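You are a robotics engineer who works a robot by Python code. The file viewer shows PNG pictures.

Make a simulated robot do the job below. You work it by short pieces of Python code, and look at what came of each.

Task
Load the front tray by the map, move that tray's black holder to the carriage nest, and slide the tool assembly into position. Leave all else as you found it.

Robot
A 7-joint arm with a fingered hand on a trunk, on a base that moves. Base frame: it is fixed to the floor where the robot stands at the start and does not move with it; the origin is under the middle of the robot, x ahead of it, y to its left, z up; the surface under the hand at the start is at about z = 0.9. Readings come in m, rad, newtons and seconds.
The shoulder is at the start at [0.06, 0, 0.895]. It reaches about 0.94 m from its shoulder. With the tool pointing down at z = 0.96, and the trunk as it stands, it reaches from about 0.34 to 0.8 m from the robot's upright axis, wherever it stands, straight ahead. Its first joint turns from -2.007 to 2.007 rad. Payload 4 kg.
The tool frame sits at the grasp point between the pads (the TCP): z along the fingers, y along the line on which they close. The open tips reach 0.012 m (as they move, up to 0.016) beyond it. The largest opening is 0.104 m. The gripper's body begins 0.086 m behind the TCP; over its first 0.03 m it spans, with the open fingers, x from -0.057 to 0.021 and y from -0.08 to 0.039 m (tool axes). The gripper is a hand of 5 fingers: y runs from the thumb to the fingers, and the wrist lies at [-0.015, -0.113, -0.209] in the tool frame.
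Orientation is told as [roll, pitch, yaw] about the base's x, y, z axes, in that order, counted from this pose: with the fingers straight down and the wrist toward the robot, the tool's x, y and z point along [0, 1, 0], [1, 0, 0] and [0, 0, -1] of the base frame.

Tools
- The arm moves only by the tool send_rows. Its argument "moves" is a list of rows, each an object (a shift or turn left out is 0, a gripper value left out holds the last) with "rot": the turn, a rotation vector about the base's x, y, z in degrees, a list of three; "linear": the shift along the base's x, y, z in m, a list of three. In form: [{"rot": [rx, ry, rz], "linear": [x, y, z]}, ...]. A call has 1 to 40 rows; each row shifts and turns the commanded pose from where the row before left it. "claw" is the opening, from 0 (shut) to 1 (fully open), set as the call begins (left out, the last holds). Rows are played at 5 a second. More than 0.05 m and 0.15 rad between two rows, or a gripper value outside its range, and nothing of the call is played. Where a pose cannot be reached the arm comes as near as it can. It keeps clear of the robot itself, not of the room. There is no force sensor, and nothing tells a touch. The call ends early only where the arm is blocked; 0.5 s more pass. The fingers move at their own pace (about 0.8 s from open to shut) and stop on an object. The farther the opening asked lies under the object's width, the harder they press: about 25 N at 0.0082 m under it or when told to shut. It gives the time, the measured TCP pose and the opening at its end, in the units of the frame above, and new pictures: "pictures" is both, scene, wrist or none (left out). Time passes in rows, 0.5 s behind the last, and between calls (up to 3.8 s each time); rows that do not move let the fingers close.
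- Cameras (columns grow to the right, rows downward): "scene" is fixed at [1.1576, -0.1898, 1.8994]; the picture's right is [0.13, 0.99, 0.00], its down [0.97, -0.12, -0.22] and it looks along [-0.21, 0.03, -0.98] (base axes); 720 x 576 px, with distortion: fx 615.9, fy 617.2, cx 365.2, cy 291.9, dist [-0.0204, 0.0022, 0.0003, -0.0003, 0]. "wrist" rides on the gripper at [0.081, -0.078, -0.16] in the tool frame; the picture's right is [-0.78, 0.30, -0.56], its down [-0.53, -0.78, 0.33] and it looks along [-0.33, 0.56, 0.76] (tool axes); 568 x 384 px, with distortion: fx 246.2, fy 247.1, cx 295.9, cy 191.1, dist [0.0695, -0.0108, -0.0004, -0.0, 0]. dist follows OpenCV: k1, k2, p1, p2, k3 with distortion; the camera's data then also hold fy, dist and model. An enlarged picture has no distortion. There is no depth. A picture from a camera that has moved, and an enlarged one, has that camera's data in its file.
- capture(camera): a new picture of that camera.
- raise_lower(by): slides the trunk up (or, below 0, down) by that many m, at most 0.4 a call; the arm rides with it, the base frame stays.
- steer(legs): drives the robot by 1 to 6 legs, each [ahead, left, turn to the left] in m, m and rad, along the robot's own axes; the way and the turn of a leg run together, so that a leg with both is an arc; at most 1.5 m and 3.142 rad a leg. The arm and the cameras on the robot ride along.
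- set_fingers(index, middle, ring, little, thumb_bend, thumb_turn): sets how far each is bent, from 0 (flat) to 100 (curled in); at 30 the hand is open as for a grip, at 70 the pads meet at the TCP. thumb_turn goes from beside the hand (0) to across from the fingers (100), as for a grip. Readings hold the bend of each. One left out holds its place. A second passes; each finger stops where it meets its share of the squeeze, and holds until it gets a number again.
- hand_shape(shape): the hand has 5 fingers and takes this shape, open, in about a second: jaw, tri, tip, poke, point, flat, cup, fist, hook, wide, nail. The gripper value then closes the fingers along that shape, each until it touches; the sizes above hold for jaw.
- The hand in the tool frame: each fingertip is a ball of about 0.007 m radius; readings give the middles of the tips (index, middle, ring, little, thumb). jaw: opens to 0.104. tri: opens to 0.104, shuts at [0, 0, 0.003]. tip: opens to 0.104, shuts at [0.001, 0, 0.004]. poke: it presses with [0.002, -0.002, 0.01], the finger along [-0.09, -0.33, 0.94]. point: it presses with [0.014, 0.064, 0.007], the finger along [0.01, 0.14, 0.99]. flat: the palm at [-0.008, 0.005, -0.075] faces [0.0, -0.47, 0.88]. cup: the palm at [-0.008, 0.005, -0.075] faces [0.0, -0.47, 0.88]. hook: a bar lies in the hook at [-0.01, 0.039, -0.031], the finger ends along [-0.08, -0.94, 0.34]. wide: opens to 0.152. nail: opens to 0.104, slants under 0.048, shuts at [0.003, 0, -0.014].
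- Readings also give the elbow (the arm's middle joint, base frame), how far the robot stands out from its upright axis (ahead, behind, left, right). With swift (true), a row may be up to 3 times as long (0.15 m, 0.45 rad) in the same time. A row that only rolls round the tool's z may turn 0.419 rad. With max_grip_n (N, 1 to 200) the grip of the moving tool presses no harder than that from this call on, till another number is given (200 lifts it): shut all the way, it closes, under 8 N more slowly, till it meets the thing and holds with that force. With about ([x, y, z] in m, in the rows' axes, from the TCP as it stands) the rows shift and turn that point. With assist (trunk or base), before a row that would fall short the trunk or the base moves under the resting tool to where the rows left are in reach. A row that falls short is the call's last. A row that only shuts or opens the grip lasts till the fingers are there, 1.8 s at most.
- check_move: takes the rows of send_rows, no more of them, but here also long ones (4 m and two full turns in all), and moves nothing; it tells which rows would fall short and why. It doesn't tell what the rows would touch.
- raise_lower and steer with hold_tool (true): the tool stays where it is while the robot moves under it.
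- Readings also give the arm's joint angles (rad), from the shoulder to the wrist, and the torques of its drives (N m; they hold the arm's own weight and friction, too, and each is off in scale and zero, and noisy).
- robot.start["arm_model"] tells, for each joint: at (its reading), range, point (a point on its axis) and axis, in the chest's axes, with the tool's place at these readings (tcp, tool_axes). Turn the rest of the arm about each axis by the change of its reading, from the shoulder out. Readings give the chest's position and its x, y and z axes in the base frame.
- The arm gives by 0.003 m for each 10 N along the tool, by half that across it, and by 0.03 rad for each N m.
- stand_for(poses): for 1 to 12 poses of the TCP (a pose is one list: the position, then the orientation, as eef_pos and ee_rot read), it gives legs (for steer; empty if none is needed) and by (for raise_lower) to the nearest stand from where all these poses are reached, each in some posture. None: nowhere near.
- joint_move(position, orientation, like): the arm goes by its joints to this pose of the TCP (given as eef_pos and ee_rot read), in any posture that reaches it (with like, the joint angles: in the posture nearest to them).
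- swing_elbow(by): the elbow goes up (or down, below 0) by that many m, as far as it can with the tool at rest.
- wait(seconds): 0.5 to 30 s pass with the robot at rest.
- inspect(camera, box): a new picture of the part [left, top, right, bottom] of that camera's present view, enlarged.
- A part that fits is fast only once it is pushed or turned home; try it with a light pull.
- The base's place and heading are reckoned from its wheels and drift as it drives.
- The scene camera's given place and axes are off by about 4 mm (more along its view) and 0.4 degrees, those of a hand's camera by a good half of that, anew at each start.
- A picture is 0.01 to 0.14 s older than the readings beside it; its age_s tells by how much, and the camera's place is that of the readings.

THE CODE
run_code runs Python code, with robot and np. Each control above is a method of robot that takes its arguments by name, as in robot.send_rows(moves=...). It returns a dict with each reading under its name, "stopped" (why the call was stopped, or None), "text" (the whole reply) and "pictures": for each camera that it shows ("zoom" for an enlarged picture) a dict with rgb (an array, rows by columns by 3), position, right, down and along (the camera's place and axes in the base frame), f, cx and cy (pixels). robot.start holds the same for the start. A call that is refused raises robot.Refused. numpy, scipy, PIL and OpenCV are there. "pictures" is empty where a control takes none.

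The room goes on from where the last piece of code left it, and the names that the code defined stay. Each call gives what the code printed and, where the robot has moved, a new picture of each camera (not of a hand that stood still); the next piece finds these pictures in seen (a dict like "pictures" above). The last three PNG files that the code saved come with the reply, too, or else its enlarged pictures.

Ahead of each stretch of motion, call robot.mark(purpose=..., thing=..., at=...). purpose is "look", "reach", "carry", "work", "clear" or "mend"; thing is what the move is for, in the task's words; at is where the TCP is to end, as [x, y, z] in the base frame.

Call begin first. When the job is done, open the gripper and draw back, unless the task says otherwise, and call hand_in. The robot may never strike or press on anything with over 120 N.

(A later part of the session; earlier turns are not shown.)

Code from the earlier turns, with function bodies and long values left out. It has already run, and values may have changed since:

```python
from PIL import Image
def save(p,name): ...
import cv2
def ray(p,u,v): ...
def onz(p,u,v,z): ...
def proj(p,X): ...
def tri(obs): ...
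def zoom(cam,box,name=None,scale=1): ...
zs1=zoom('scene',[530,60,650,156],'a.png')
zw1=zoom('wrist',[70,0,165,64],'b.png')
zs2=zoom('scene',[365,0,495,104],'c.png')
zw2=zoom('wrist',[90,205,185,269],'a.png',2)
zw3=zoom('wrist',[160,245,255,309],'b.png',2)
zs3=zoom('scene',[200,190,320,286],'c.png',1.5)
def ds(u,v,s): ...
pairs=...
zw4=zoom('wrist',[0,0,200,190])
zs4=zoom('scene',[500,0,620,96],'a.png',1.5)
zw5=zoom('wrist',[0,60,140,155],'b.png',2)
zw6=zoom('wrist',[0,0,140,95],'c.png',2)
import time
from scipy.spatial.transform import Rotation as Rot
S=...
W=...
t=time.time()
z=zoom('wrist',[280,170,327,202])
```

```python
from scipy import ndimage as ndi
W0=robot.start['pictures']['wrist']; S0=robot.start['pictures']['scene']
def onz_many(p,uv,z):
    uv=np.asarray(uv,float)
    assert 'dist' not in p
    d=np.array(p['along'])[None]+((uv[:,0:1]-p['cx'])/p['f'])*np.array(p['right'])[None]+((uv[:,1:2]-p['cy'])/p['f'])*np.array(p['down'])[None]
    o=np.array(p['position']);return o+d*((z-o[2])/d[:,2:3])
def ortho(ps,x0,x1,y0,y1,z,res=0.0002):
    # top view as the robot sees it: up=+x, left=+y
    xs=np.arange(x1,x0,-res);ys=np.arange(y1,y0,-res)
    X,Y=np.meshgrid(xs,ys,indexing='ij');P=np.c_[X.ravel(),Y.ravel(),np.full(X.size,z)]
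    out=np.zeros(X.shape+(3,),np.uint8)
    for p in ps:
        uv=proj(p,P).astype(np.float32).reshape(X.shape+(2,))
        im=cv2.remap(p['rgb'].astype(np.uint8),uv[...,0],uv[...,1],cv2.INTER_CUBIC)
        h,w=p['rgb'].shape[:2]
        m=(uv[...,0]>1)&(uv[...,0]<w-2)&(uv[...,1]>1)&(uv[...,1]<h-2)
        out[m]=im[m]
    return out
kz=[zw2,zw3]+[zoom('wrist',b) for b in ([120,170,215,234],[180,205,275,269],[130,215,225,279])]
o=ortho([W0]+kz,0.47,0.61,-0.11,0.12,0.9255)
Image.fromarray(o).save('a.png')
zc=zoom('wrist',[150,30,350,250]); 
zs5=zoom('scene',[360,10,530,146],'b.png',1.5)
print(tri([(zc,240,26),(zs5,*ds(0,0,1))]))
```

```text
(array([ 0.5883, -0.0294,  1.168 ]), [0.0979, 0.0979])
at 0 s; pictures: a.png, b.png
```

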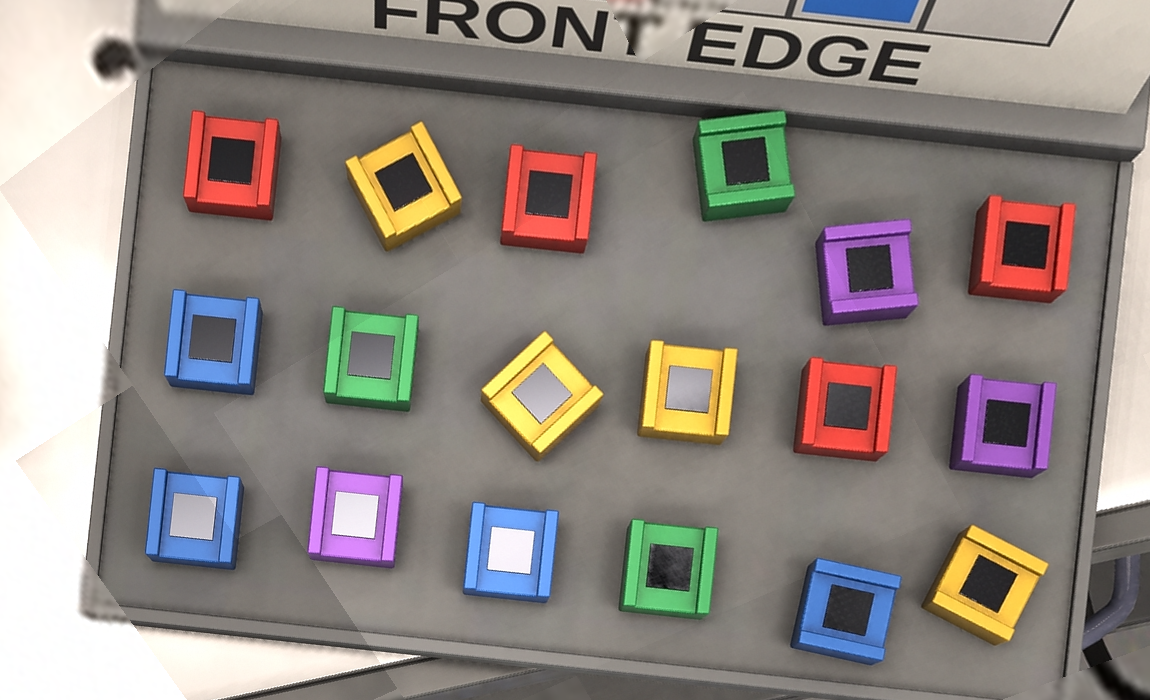

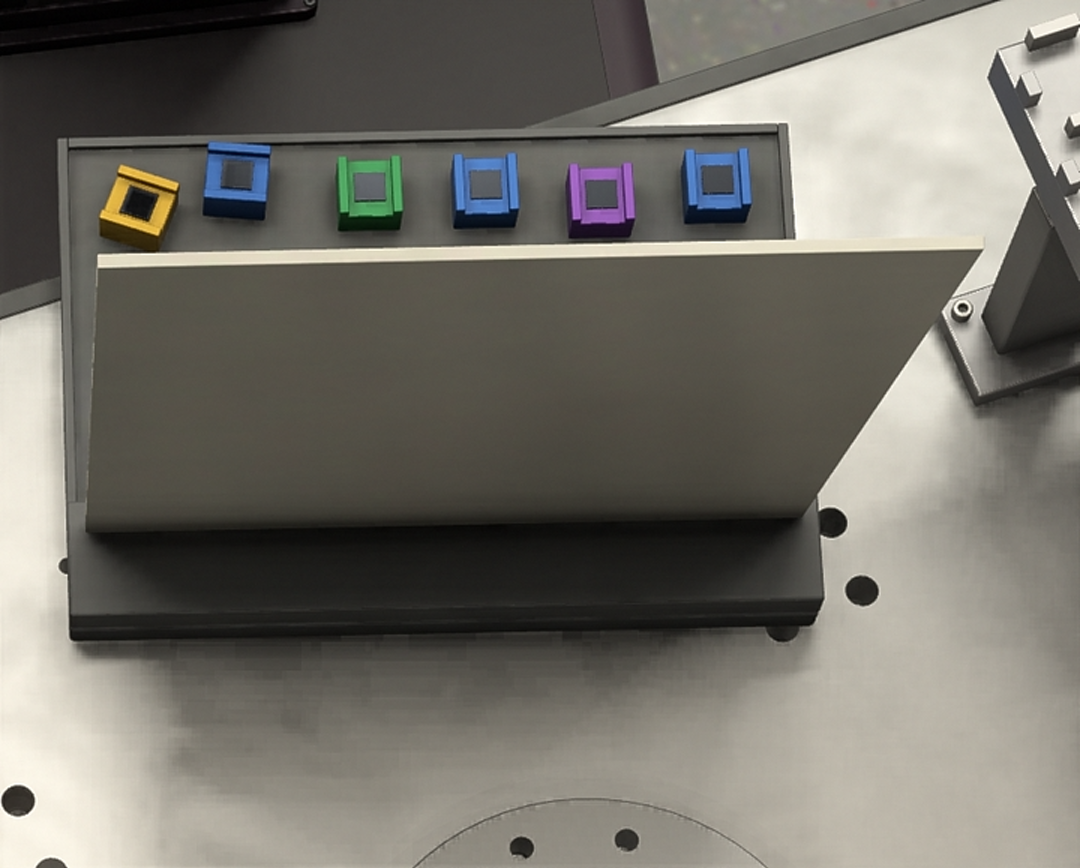

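```python
A,e=tri([(zc,240,26),(zs5,*ds(984,238,1.5))]);print('card top left',A,e)
print('card top right',onz(zs5,*ds(98,254,1.5),A[2]))
for zz in (0.915,0.92,0.925): print('card bottom left',onz(zc,127,236,zz), 'back',onz(zs5,*ds(803,517,1.5),zz),onz(zs5,*ds(87,531,1.5),zz))
print('hole',tri([(zc,117,214),(zs5,*ds(862,590,1.5))]),tri([(zc,106,235),(zs5,*ds(832,522,1.5))]))
px={'R1':(231,159),'Y1':(403,182),'R2':(549,193),'G1':(745,160),'P1':(870,268),'R3':(1026,244),
    'B1':(212,339),'G2':(371,355),'Y2':(543,392),'Y3':(689,389),'R4':(848,405),'P2':(1007,422),
    'B2':(193,516),'P3':(354,514),'B3':(511,550),'G3':(670,567),'B4':(849,607),'Y4':(990,582)}
for k,(u,v) in px.items(): print(k, round(0.61-v*.0002,4), round(0.12-u*.0002,4))
help(robot.check_move); help(robot.send_rows)
```

```text
card top left [0.6603 0.0862 1.1199] [0.0027, 0.0027]
card top right [ 0.6388 -0.1093  1.1199]
card bottom left [0.611  0.0866 0.915 ] back [0.6089 0.0966 0.915 ] [ 0.588  -0.1024  0.915 ]
card bottom left [0.6087 0.086  0.92  ] back [0.6117 0.0951 0.92  ] [ 0.5909 -0.1028  0.92  ]
card bottom left [0.6064 0.0853 0.925 ] back [0.6145 0.0937 0.925 ] [ 0.5938 -0.1032  0.925 ]
hole (array([0.6285, 0.1082, 0.9065]), [0.0034, 0.0034]) (array([0.6066, 0.1037, 0.9064]), [0.0031, 0.0031])
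R1 0.5782 0.0738
Y1 0.5736 0.0394
R2 0.5714 0.0102
G1 0.578 -0.029
P1 0.5564 -0.054
R3 0.5612 -0.0852
B1 0.5422 0.0776
G2 0.539 0.0458
Y2 0.5316 0.0114
Y3 0.5322 -0.0178
R4 0.529 -0.0496
P2 0.5256 -0.0814
B2 0.5068 0.0814
P3 0.5072 0.0492
B3 0.5 0.0178
G3 0.4966 -0.014
B4 0.4886 -0.0498
Y4 0.4936 -0.078
Help on function call in module __main__:

call(**given)

Help on function call in module __main__:

call(**given)
at 0 s; pictures: none, as the robot has not moved
```

```python
def height(p,top,bot,z):
    T=onz(p,*top,z); o,d=ray(p,*bot)
    t=np.dot(T[:2]-o[:2],d[:2])/np.dot(d[:2],d[:2]); B=o+t*d
    return z-B[2], np.linalg.norm(B[:2]-T[:2])
zt=1.005
c=[onz(zw6,*ds(u,v,2),zt) for u,v in [(205,78),(191,91),(315,157),(331,142)]]
print('long rib',[np.linalg.norm(c[i]-c[(i+1)%4]) for i in range(4)])
print(height(zw6,ds(315,157,2),ds(321,189,2),zt),height(zw6,ds(191,91,2),ds(195,120,2),zt))
c=[onz(zw6,*ds(u,v,2),zt) for u,v in [(71,90),(40,121),(77,139),(108,108)]]
print('short rib',[np.linalg.norm(c[i]-c[(i+1)%4]) for i in range(4)])
print(height(zw6,ds(77,139,2),ds(86,171,2),zt))
zb=zoom('wrist',[112,18,152,52],'a.png',2)
zb2=zoom('scene',[445,22,490,58],'b.png',1.5)
zb3=zoom('scene',[548,88,590,122],'c.png',1.5)
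```

```text
long rib [np.float64(0.0030181250489956816), np.float64(0.012785954162152818), np.float64(0.0035460340827309354), np.float64(0.01285225524390852)]
(np.float64(0.005130670129851689), np.float64(8.913793213552745e-05)) (np.float64(0.004488747662807491), np.float64(0.0003503556343244556))
short rib [np.float64(0.0066016598915463335), np.float64(0.003450028139065973), np.float64(0.006642520050994764), np.float64(0.0034902383662248925)]
(np.float64(0.004814922874578631), np.float64(0.00010949094499500043))
at 0 s; pictures: a.png, b.png, c.png
```

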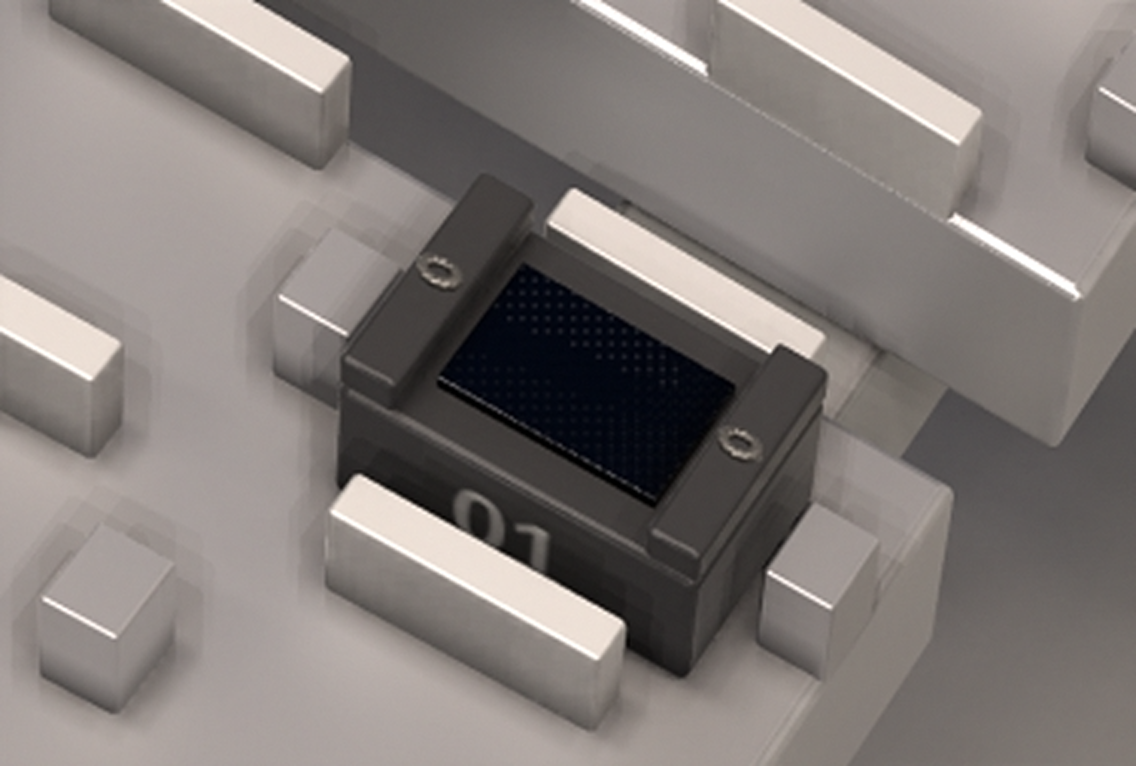

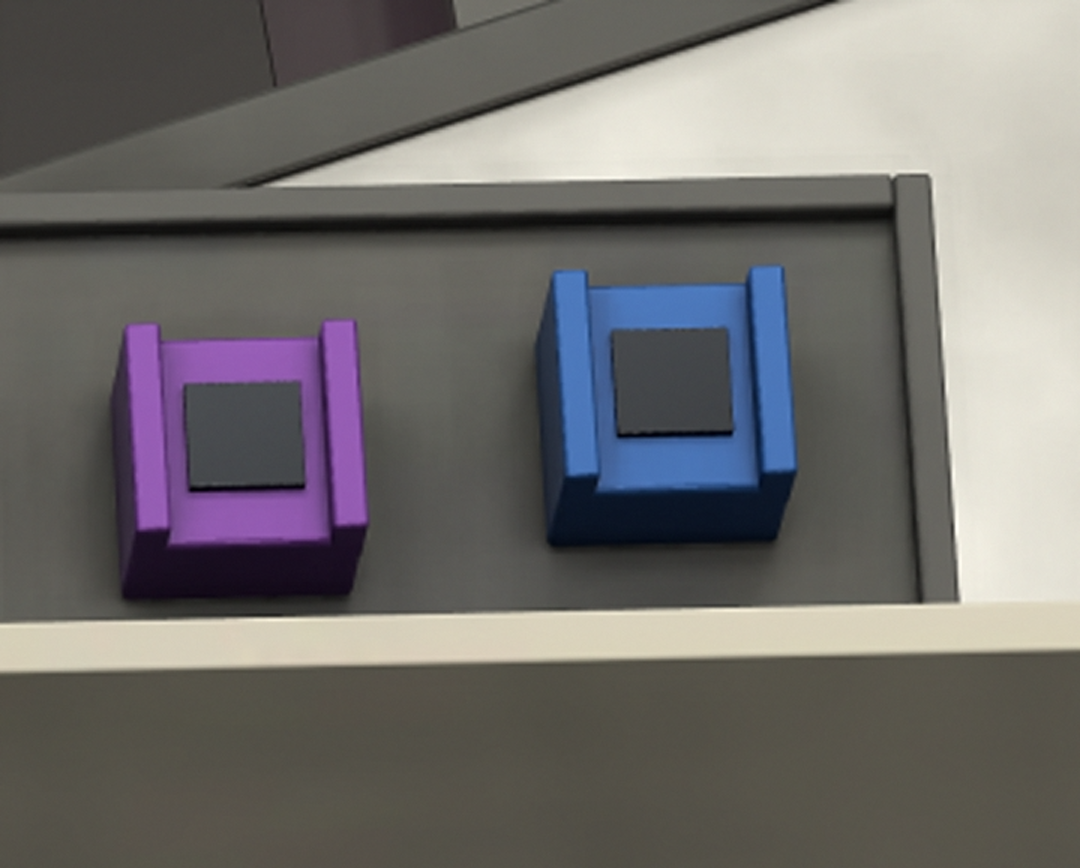

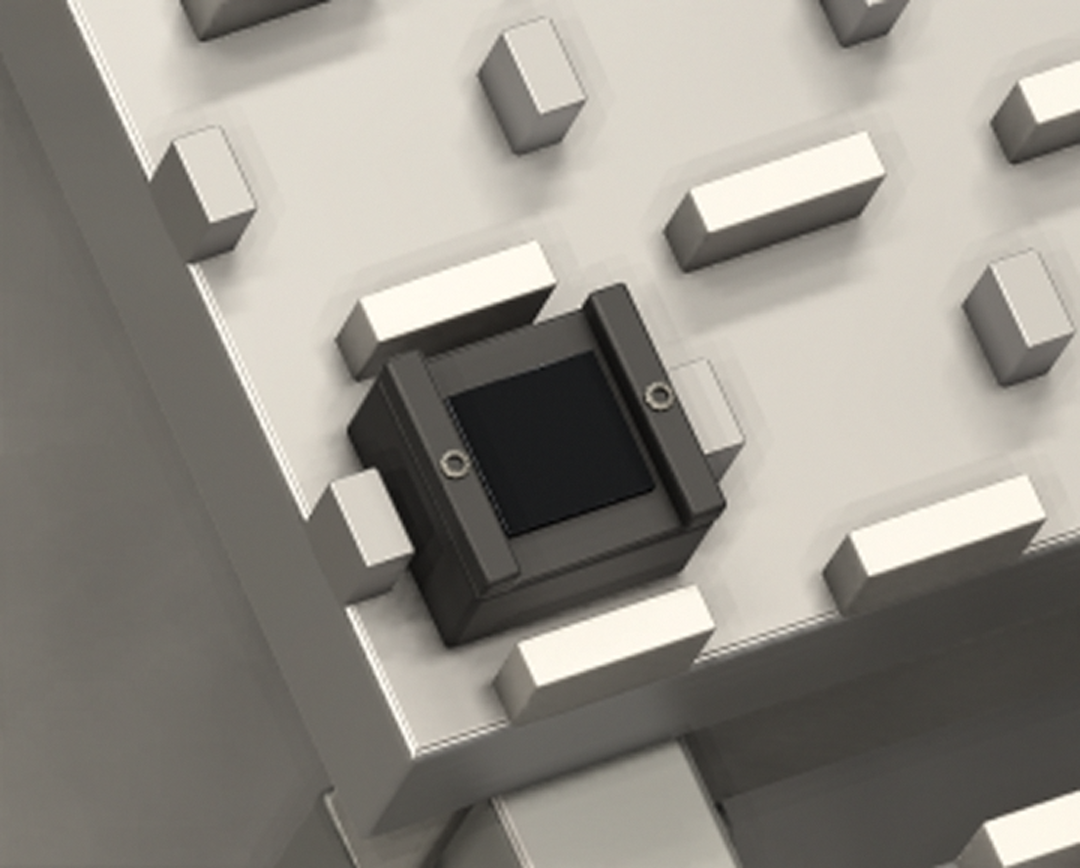

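```python
print('black',height(zb,ds(693,560,2),ds(685,678,2),1.009),height(zb,ds(693,585,2),ds(685,678,2),1.007))
print('rib',height(zb,ds(598,659,2),ds(593,729,2),1.004))
c=[onz(zb,*ds(u,v,2),1.009) for u,v in [(484,174),(343,353),(694,560),(827,368)]]
print([np.linalg.norm(c[i]-c[(i+1)%4]) for i in range(4)])
print('blue',height(zb2,ds(566,476,1.5),ds(550,545,1.5),0.926),height(zb2,ds(796,471,1.5),ds(776,540,1.5),0.926),height(zb2,ds(598,490,1.5),ds(585,544,1.5),0.926))
c=[onz(zb2,*ds(u,v,1.5),0.926) for u,v in [(553,271),(566,476),(796,471),(783,266)]]
print([np.linalg.norm(c[i]-c[(i+1)%4]) for i in range(4)])
print('black s',height(zb3,ds(487,586,1.5),ds(450,645,1.5),1.009))
c=[onz(zb3,*ds(u,v,1.5),1.009) for u,v in [(388,358),(487,586),(725,507),(624,283)]]
print([np.linalg.norm(c[i]-c[(i+1)%4]) for i in range(4)])
zn=zoom('scene',[238,216,284,253],'a.png',1.5)
zn2=zoom('scene',[170,30,300,134],'b.png',1.5)
zn3=zoom('scene',[240,270,340,350],'c.png',1.5)
```

```text
black (np.float64(0.008385744382896743), np.float64(0.00027405967652216885)) (np.float64(0.006686018714180841), np.float64(0.0001410162431836045))
rib (np.float64(0.005059645605731911), np.float64(0.00010370731442151901))
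[np.float64(0.01684187692326358), np.float64(0.01728481455996955), np.float64(0.017807719782798558), np.float64(0.01711965640685996)]
blue (np.float64(0.008600649236330304), np.float64(0.00018949138759460818)) (np.float64(0.008660706356490189), np.float64(2.2599735254744853e-05)) (np.float64(0.006735659012950812), np.float64(0.00012838827615943314))
[np.float64(0.017688855924713875), np.float64(0.01760149227416153), np.float64(0.017690731089524247), np.float64(0.01766268442857383)]
black s (np.float64(0.008019521303358923), np.float64(4.194753667061837e-05))
[np.float64(0.017931635849280977), np.float64(0.017646721646978104), np.float64(0.017720608791100878), np.float64(0.01746492851467653)]
at 0 s; pictures: a.png, b.png, c.png
```

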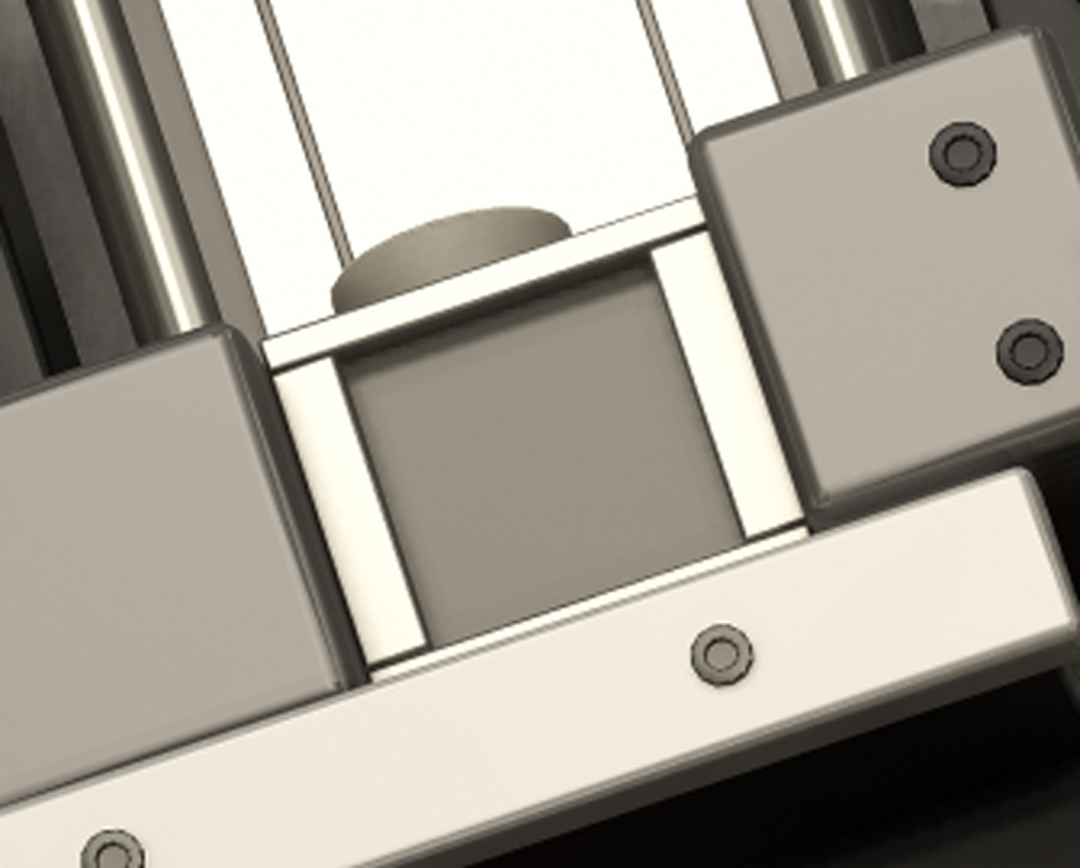

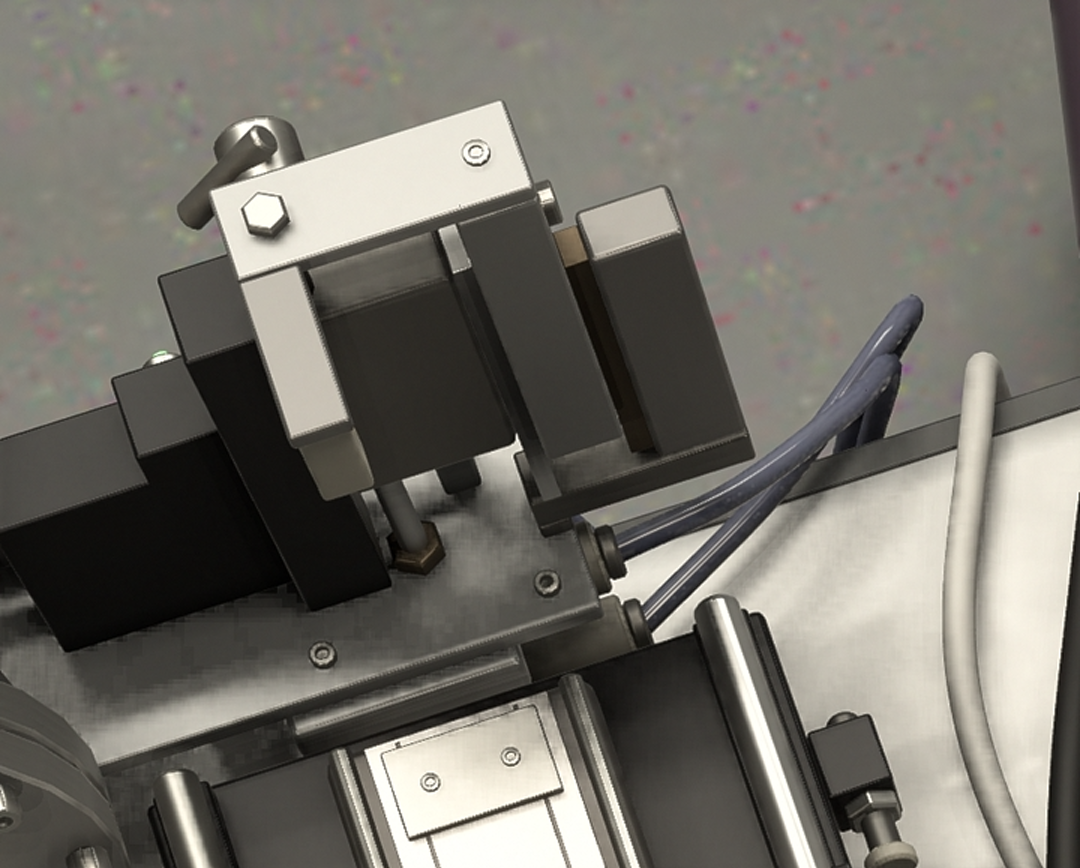

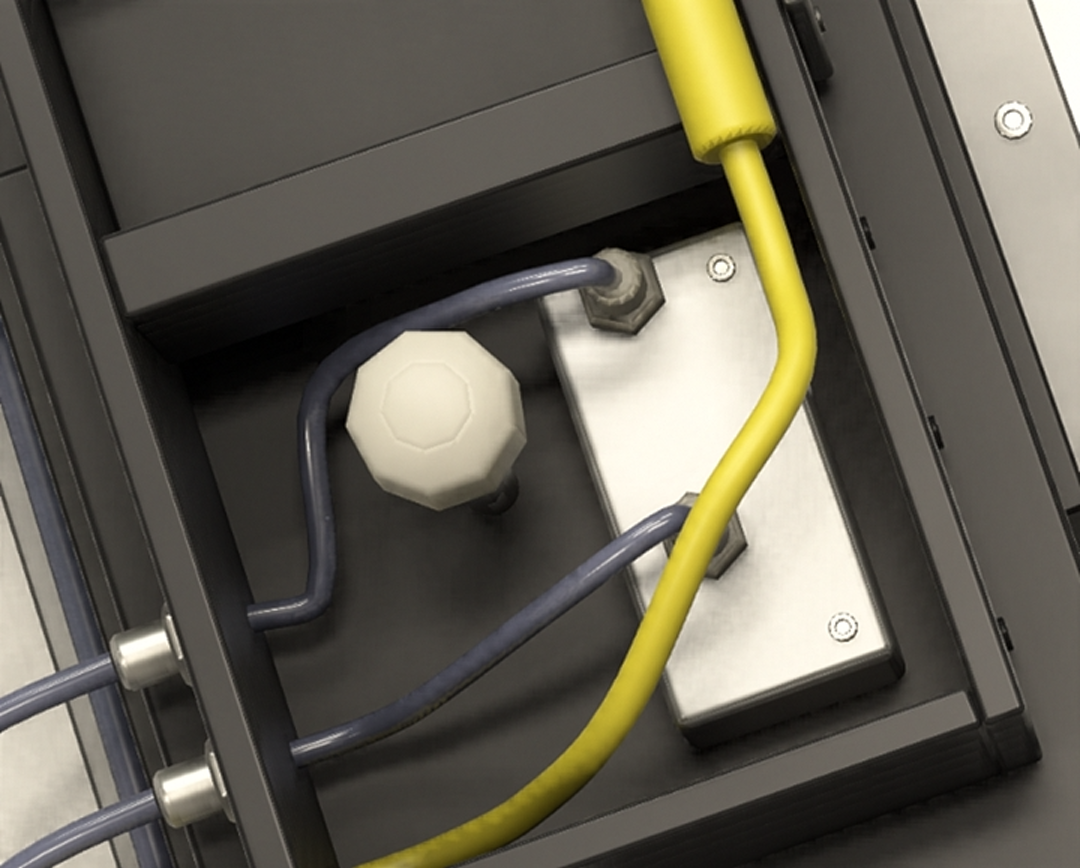

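```python
z=zoom('wrist',[230,280,325,344],'a.png',2)
z=zoom('wrist',[230,130,568,384],'b.png',2)
R0=np.array([[0,1,0],[1,0,0],[0,0,-1.]]).T
def Rtool(rpy): return Rot.from_euler('xyz',rpy).as_matrix()@R0
T=np.array(robot.start['fingertips'])@R0.T+np.array(robot.start['eef_pos'])
print(proj(z,T)*2+.5)
```

```text
[[301.5583 142.6539]
 [339.1475 174.4961]
 [392.6237 200.4261]
 [472.969  211.2286]
 [163.8573 578.1066]]
at 0 s; pictures: a.png, b.png
```

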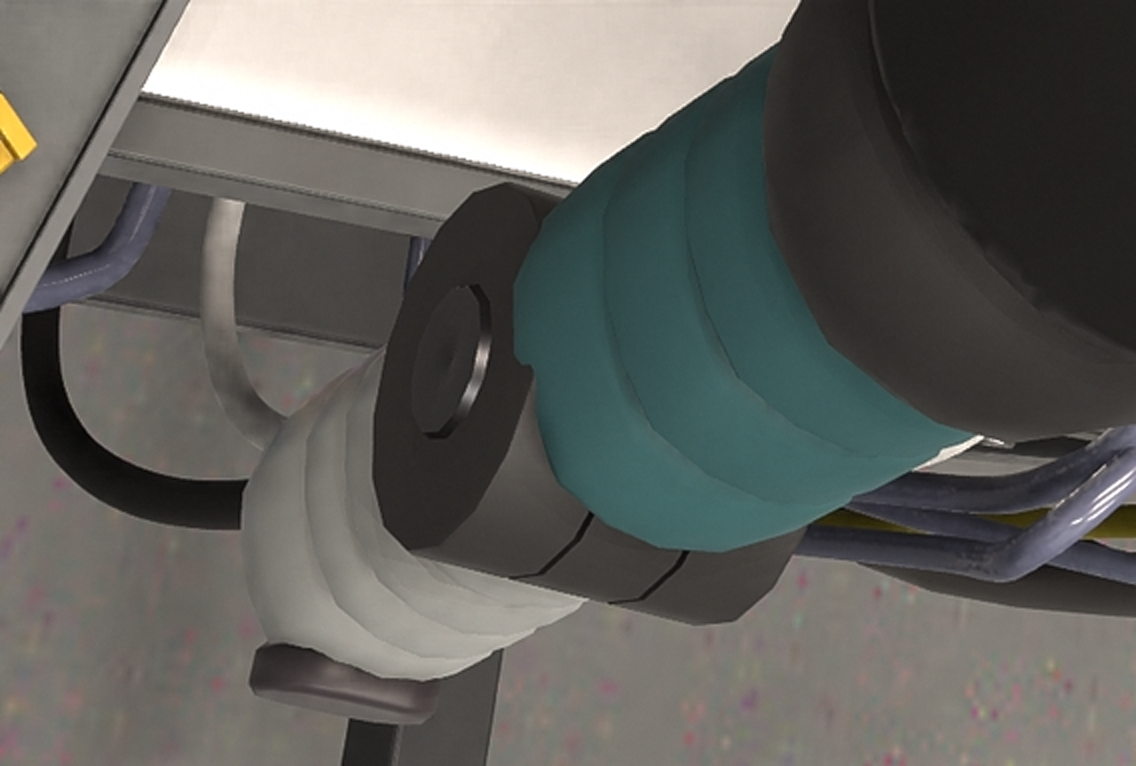

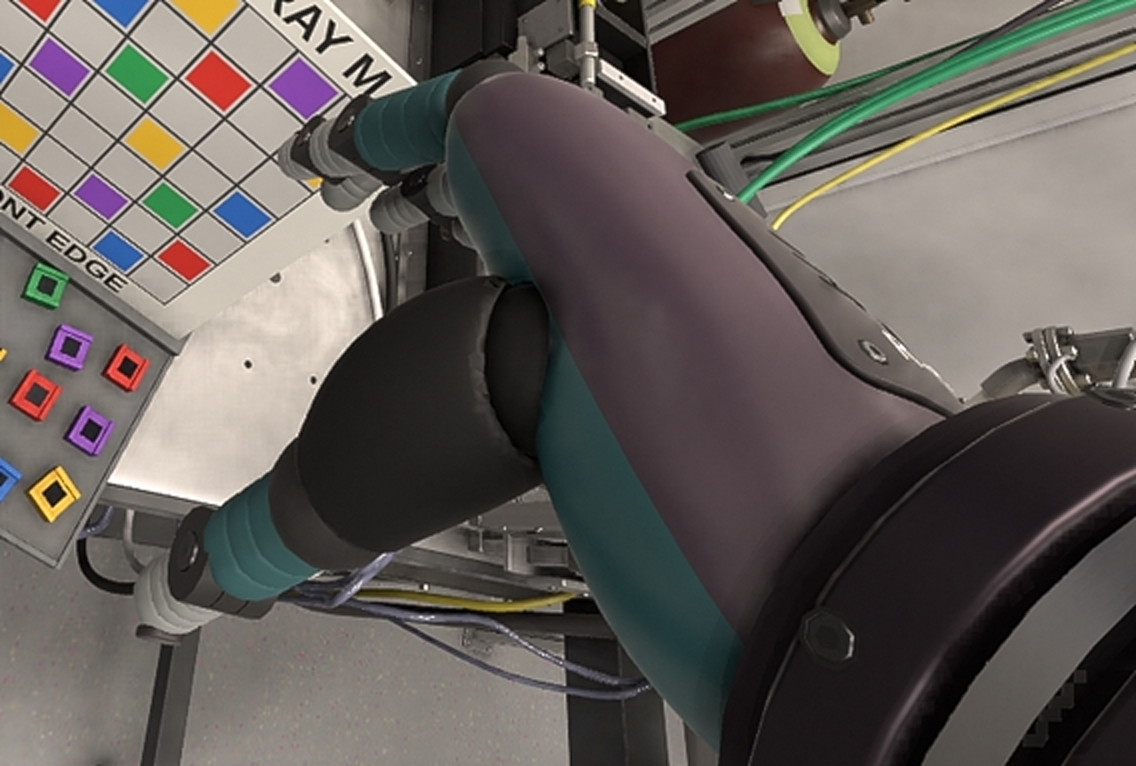

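```python
LOG=[]
cur=dict(robot.start)
cmdP=np.array(robot.start['eef_pos']); cmdR=Rot.from_euler('xyz',robot.start['ee_rot'])
def show(r,keys=('stopped','eef_pos','ee_rot','finger_gap','bend','fingertips','joint angles')):
    for k in keys: print(k,r.get(k))
robot.mark(purpose='reach',thing='first coloured holder in the kit',at=[0.505,0.0,1.07])
r=robot.hand_shape(shape='nail'); show(r)
r=robot.send_rows(moves=[{'linear':[-0.0025,0.0105,-0.017]}]*4,claw=0.28,pictures='both'); show(r); cur=r
print(r['text'])
z=zoom('wrist',[240,170,382,266],'a.png',2)
```

```text
stopped None
eef_pos [0.5143, -0.0422, 1.1384]
ee_rot [-0.002, 0.0, 0.0]
finger_gap 0.1033
bend [31.0, 90.0, 92.0, 92.0, 30.0, 97.0]
fingertips [[0.0003, 0.0577, 0.0029], [-0.009, -0.0033, -0.0428], [-0.0247, -0.0084, -0.0505], [-0.0365, -0.009, -0.0555], [0.0002, -0.0594, 0.0025]]
joint angles [0.124, 0.03, -0.049, 1.241, 0.11, 1.234, -0.173]
stopped None
eef_pos [0.5034, 0.0002, 1.0701]
ee_rot [-0.002, 0.0, 0.0]
finger_gap 0.0324
bend [70.0, 93.0, 95.0, 96.0, 48.0, 100.0]
fingertips [[0.0022, 0.0222, -0.0138], [-0.01, -0.0042, -0.0469], [-0.025, -0.0068, -0.0554], [-0.0361, -0.0094, -0.0615], [0.0023, -0.0234, -0.0144]]
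joint angles [0.063, -0.052, 0.014, 1.518, 0.033, 1.03, -0.056]
time_s: 2.4
eef_pos: [0.5034, 0.0002, 1.0701]
ee_rot: [-0.002, 0.0, 0.0]
finger_gap: 0.0324
shape: nail
bend: [70.0, 93.0, 95.0, 96.0, 48.0, 100.0]
fingertips: [[0.0022, 0.0222, -0.0138], [-0.01, -0.0042, -0.0469], [-0.025, -0.0068, -0.0554], [-0.0361, -0.0094, -0.0615], [0.0023, -0.0234, -0.0144]]
joint angles: [0.063, -0.052, 0.014, 1.518, 0.033, 1.03, -0.056]
joint torques: [-1.48, -6.65, -0.08, -7.96, -0.02, -1.09, 0.05]
elbow: [0.04, 0.0016, 1.2461]
joints allow a turn about the tool's z of: [1.745, -1.745]
trunk travel left (down, up): [-0.475, 0.515]
robot x, y, heading: [-0.0012, -0.0035, -0.001]
stands out: [0.568, 0.276, 0.276, 0.276]
chest position: [0.0007, 0.0002, 0.8949]
chest axes: [[1.0, 0.0, -0.0007], [0.0, 1.0, -0.0006], [0.0007, 0.0006, 1.0]]
at 2 s; pictures: scene, wrist, a.png
```

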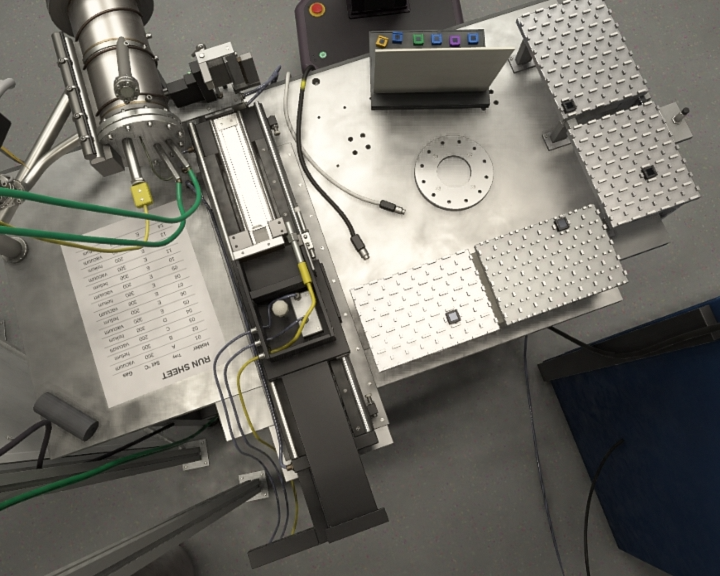

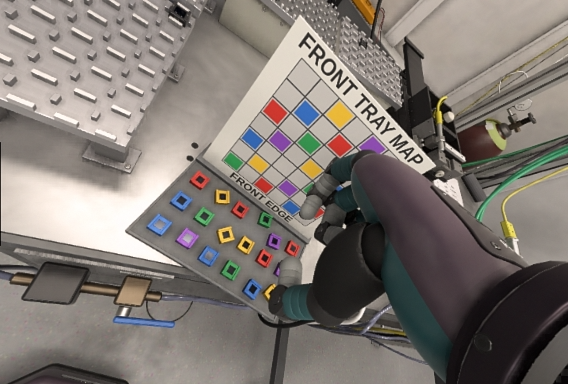

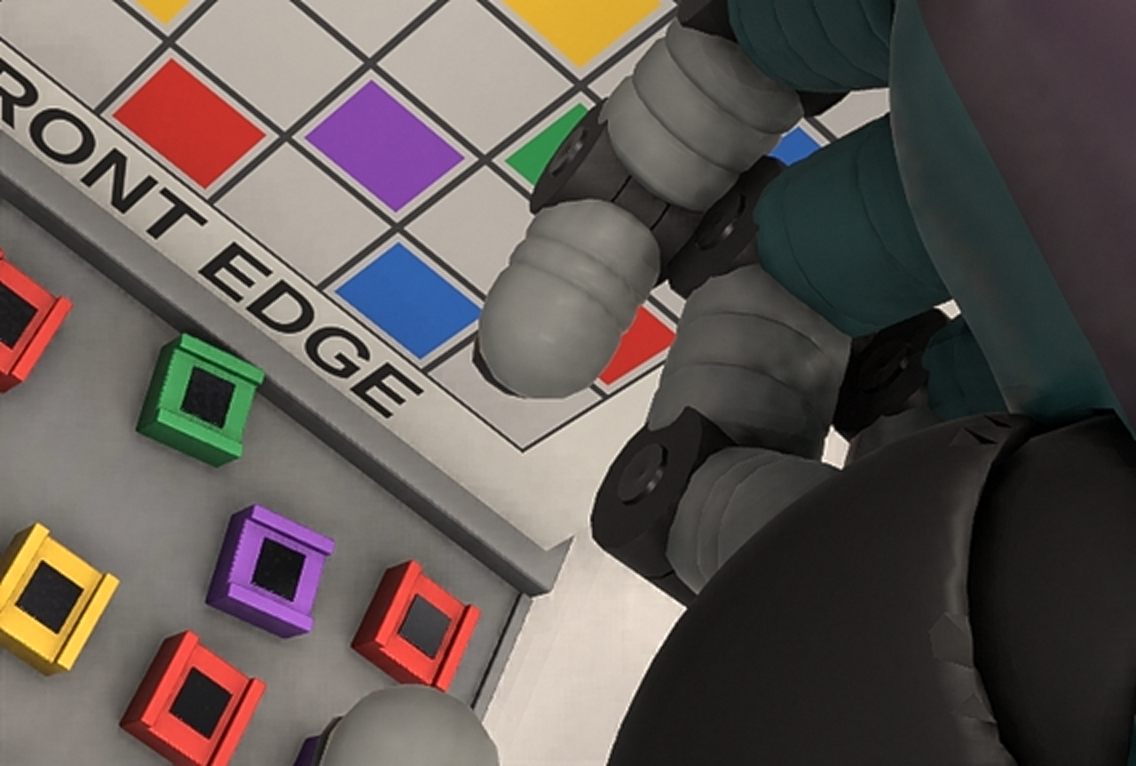

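```python
def tips_world(r):
    return np.array(r['fingertips'])@Rtool(r['ee_rot']).T+np.array(r['eef_pos'])
W1=r['pictures']['wrist']; r1=r
zt1=zoom('wrist',[250,240,345,330],'a.png',2); print(proj(zt1,tips_world(r))*2+.5)
zt2=zoom('wrist',[285,165,365,235],'b.png',2); print(proj(zt2,tips_world(r))*2+.5)
z=zoom('wrist',[335,115,430,190],'c.png',1.5)
```

```text
[[ 649.1137 -280.3601]
 [ 946.4717  -26.8998]
 [1172.4283   81.5393]
 [1342.056   173.7248]
 [ 492.6687  196.8396]]
[[ 369.3352  467.0864]
 [ 742.1896  784.8978]
 [1025.5143  920.8686]
 [1238.2088 1036.459 ]
 [ 173.1703 1065.4425]]
at 2 s; pictures: a.png, b.png, c.png
```

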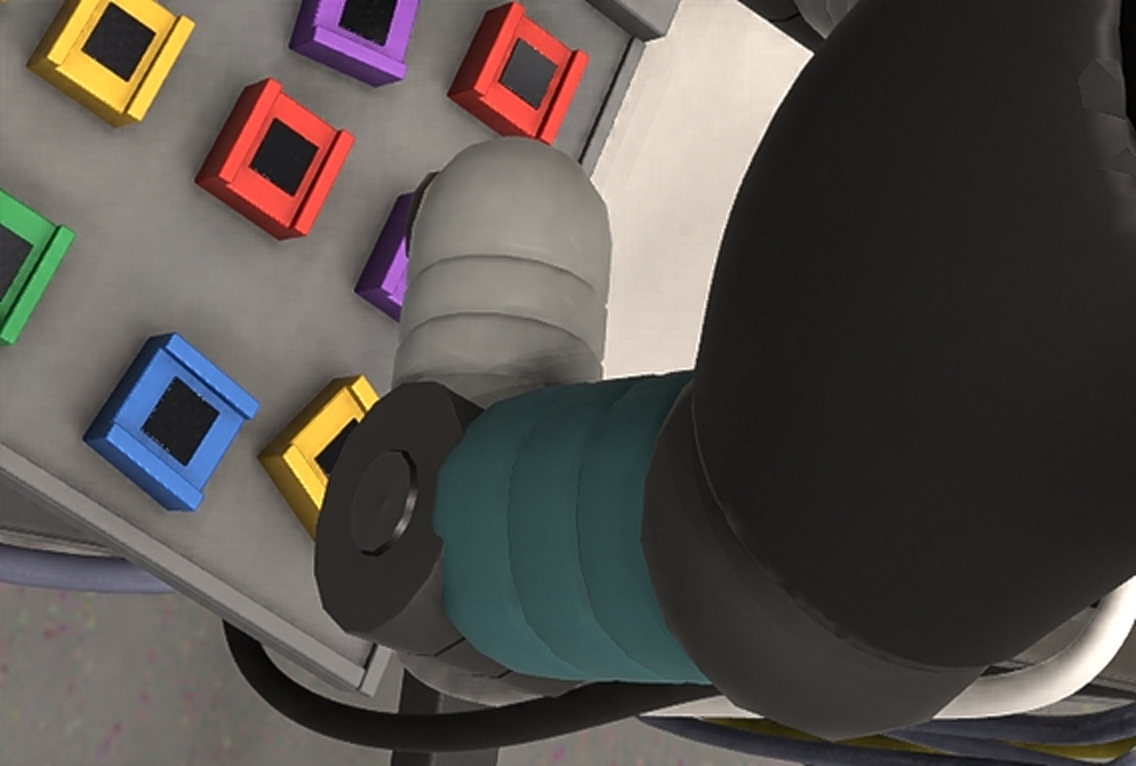

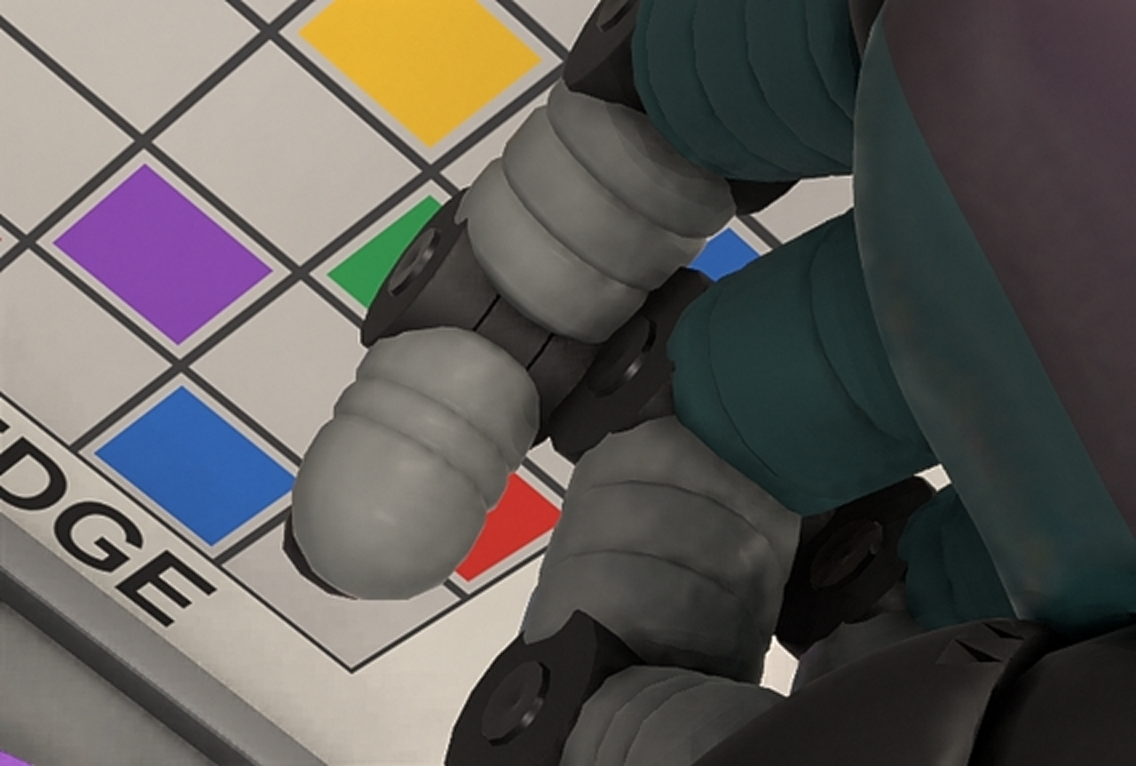

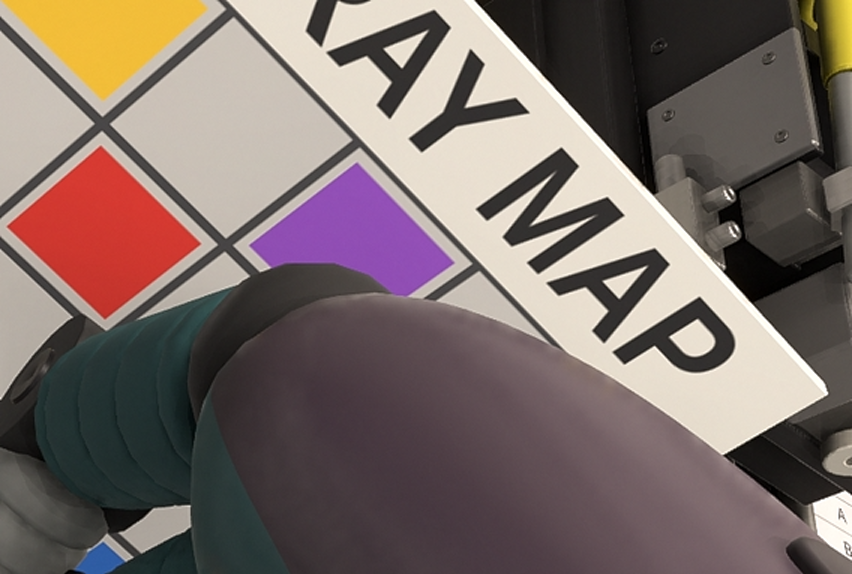

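```python
def tool_on_x(p,r,uv,x,off=(0,0)):
    R=Rtool(r['ee_rot']);P=np.array(r['eef_pos'])
    o,d=ray(p,*ds(uv[0]-off[0],uv[1]-off[1],2)); o=R.T@(o-P); d=R.T@d
    return o+d*(x-o[0])/d[0]
offT=(510-492.7,238-196.8); offI=(390-369.3,503-467.1)
for x in (0.009,0.010,0.011):
    print('thumb DIP',tool_on_x(zt1,r1,(385,500),x+0.001,offT),'index DIP',tool_on_x(zt2,r1,(415,262),x,offI),'PIP',tool_on_x(zt2,r1,(618,5),x,offI))
for x in (0.006,0.007,0.008):
    print('thumb nail',tool_on_x(zt1,r1,(432,173),x,offT),tool_on_x(zt1,r1,(407,240),x,offT),'index nail',tool_on_x(zt2,r1,(283,545),x,offI),tool_on_x(zt2,r1,(289,510),x,offI))
z=zoom('wrist',[272,252,310,282],'a.png',1.5)
z=zoom('wrist',[292,198,330,228],'b.png',1.5)
```

```text
thumb DIP [ 0.01   -0.0468 -0.0237] index DIP [ 0.009   0.0377 -0.0185] PIP [ 0.009   0.0537 -0.0354]
thumb DIP [ 0.011  -0.0473 -0.0257] index DIP [ 0.01    0.0361 -0.0205] PIP [ 0.01    0.0519 -0.0372]
thumb DIP [ 0.012  -0.0477 -0.0276] index DIP [ 0.011   0.0344 -0.0225] PIP [ 0.011   0.05   -0.0389]
thumb nail [ 0.006  -0.0184 -0.005 ] [ 0.006  -0.0242 -0.0048] index nail [ 0.006   0.0183 -0.0075] [ 0.006   0.0217 -0.0064]
thumb nail [ 0.007  -0.0192 -0.0071] [ 0.007  -0.0249 -0.0069] index nail [ 0.007   0.017  -0.0095] [ 0.007   0.0204 -0.0085]
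thumb nail [ 0.008  -0.0199 -0.0092] [ 0.008  -0.0256 -0.009 ] index nail [ 0.008   0.0157 -0.0116] [ 0.008   0.019  -0.0106]
at 2 s; pictures: a.png, b.png
```

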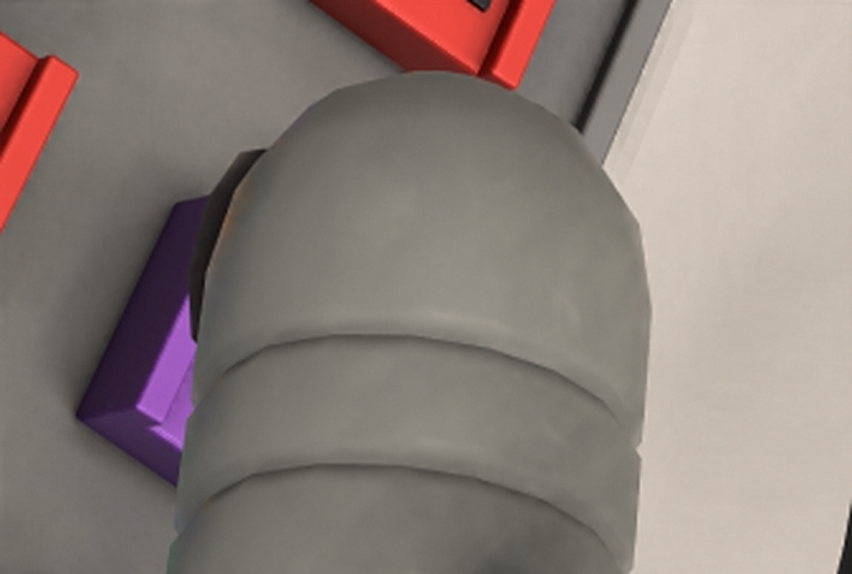

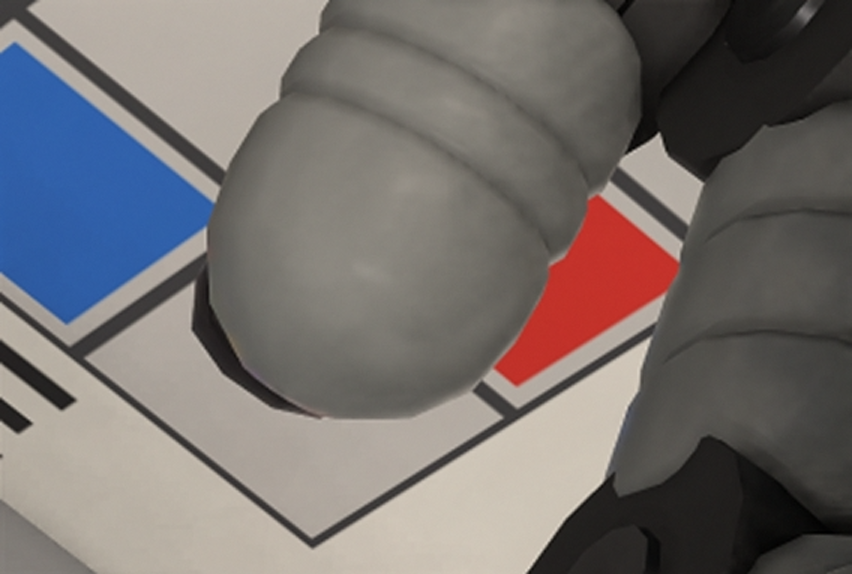

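```python
def mount(p,r):
    R=Rtool(r['ee_rot']);P=np.array(r['eef_pos'])
    C=np.c_[p['right'],p['down'],p['along']]
    return R.T@(p['position']-P),R.T@C
print(mount(W0,robot.start)); print(mount(W1,r1)); print(mount(zt1,r1))
V0=[zw1,zw2,zw3,zw5,zw6]+kz[2:]+[zc]
def tiles(cam,x0,y0,x1,y1,w=110):
    asp=384/568 if cam=='wrist' else 576/720
    h=int(w*asp); out=[]
    nx=max(1,int(np.ceil((x1-x0)/(w*0.92))));ny=max(1,int(np.ceil((y1-y0)/(h*0.92))))
    for yy in (np.linspace(y0,y1-h,ny) if ny>1 else [y0]):
        for xx in (np.linspace(x0,x1-w,nx) if nx>1 else [x0]):
            out.append(zoom(cam,[xx,yy,xx+w,yy+h]))
    return out
V1=tiles('wrist',135,160,310,310)+tiles('wrist',0,0,200,145)+tiles('wrist',210,40,400,230,w=140)
print(len(V1))
VS=tiles('scene',500,0,665,130,w=120)+[zs2,zs5]
Image.fromarray(ortho(V1,0.47,0.61,-0.11,0.12,0.9255)).save('a.png')
Image.fromarray(ortho(V1,0.48,0.74,0.12,0.36,1.004,0.00025)).save('b.png')
Image.fromarray(ortho(VS,0.48,0.74,0.12,0.36,1.004,0.00025)).save('c.png')
```

```text
(array([ 0.0791, -0.0785, -0.1584]), array([[-0.7748, -0.5364, -0.3345],
       [ 0.2973, -0.7762,  0.5561],
       [-0.5579,  0.3315,  0.7608]]))
(array([ 0.0801, -0.0773, -0.1604]), array([[-0.7767, -0.5339, -0.334 ],
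       [ 0.2959, -0.7776,  0.5548],
       [-0.5559,  0.3322,  0.762 ]]))
(array([ 0.0801, -0.0773, -0.1604]), array([[-0.7767, -0.5339, -0.334 ],
       [ 0.2959, -0.7776,  0.5548],
       [-0.5559,  0.3322,  0.762 ]]))
18
at 2 s; pictures: a.png, b.png, c.png
```

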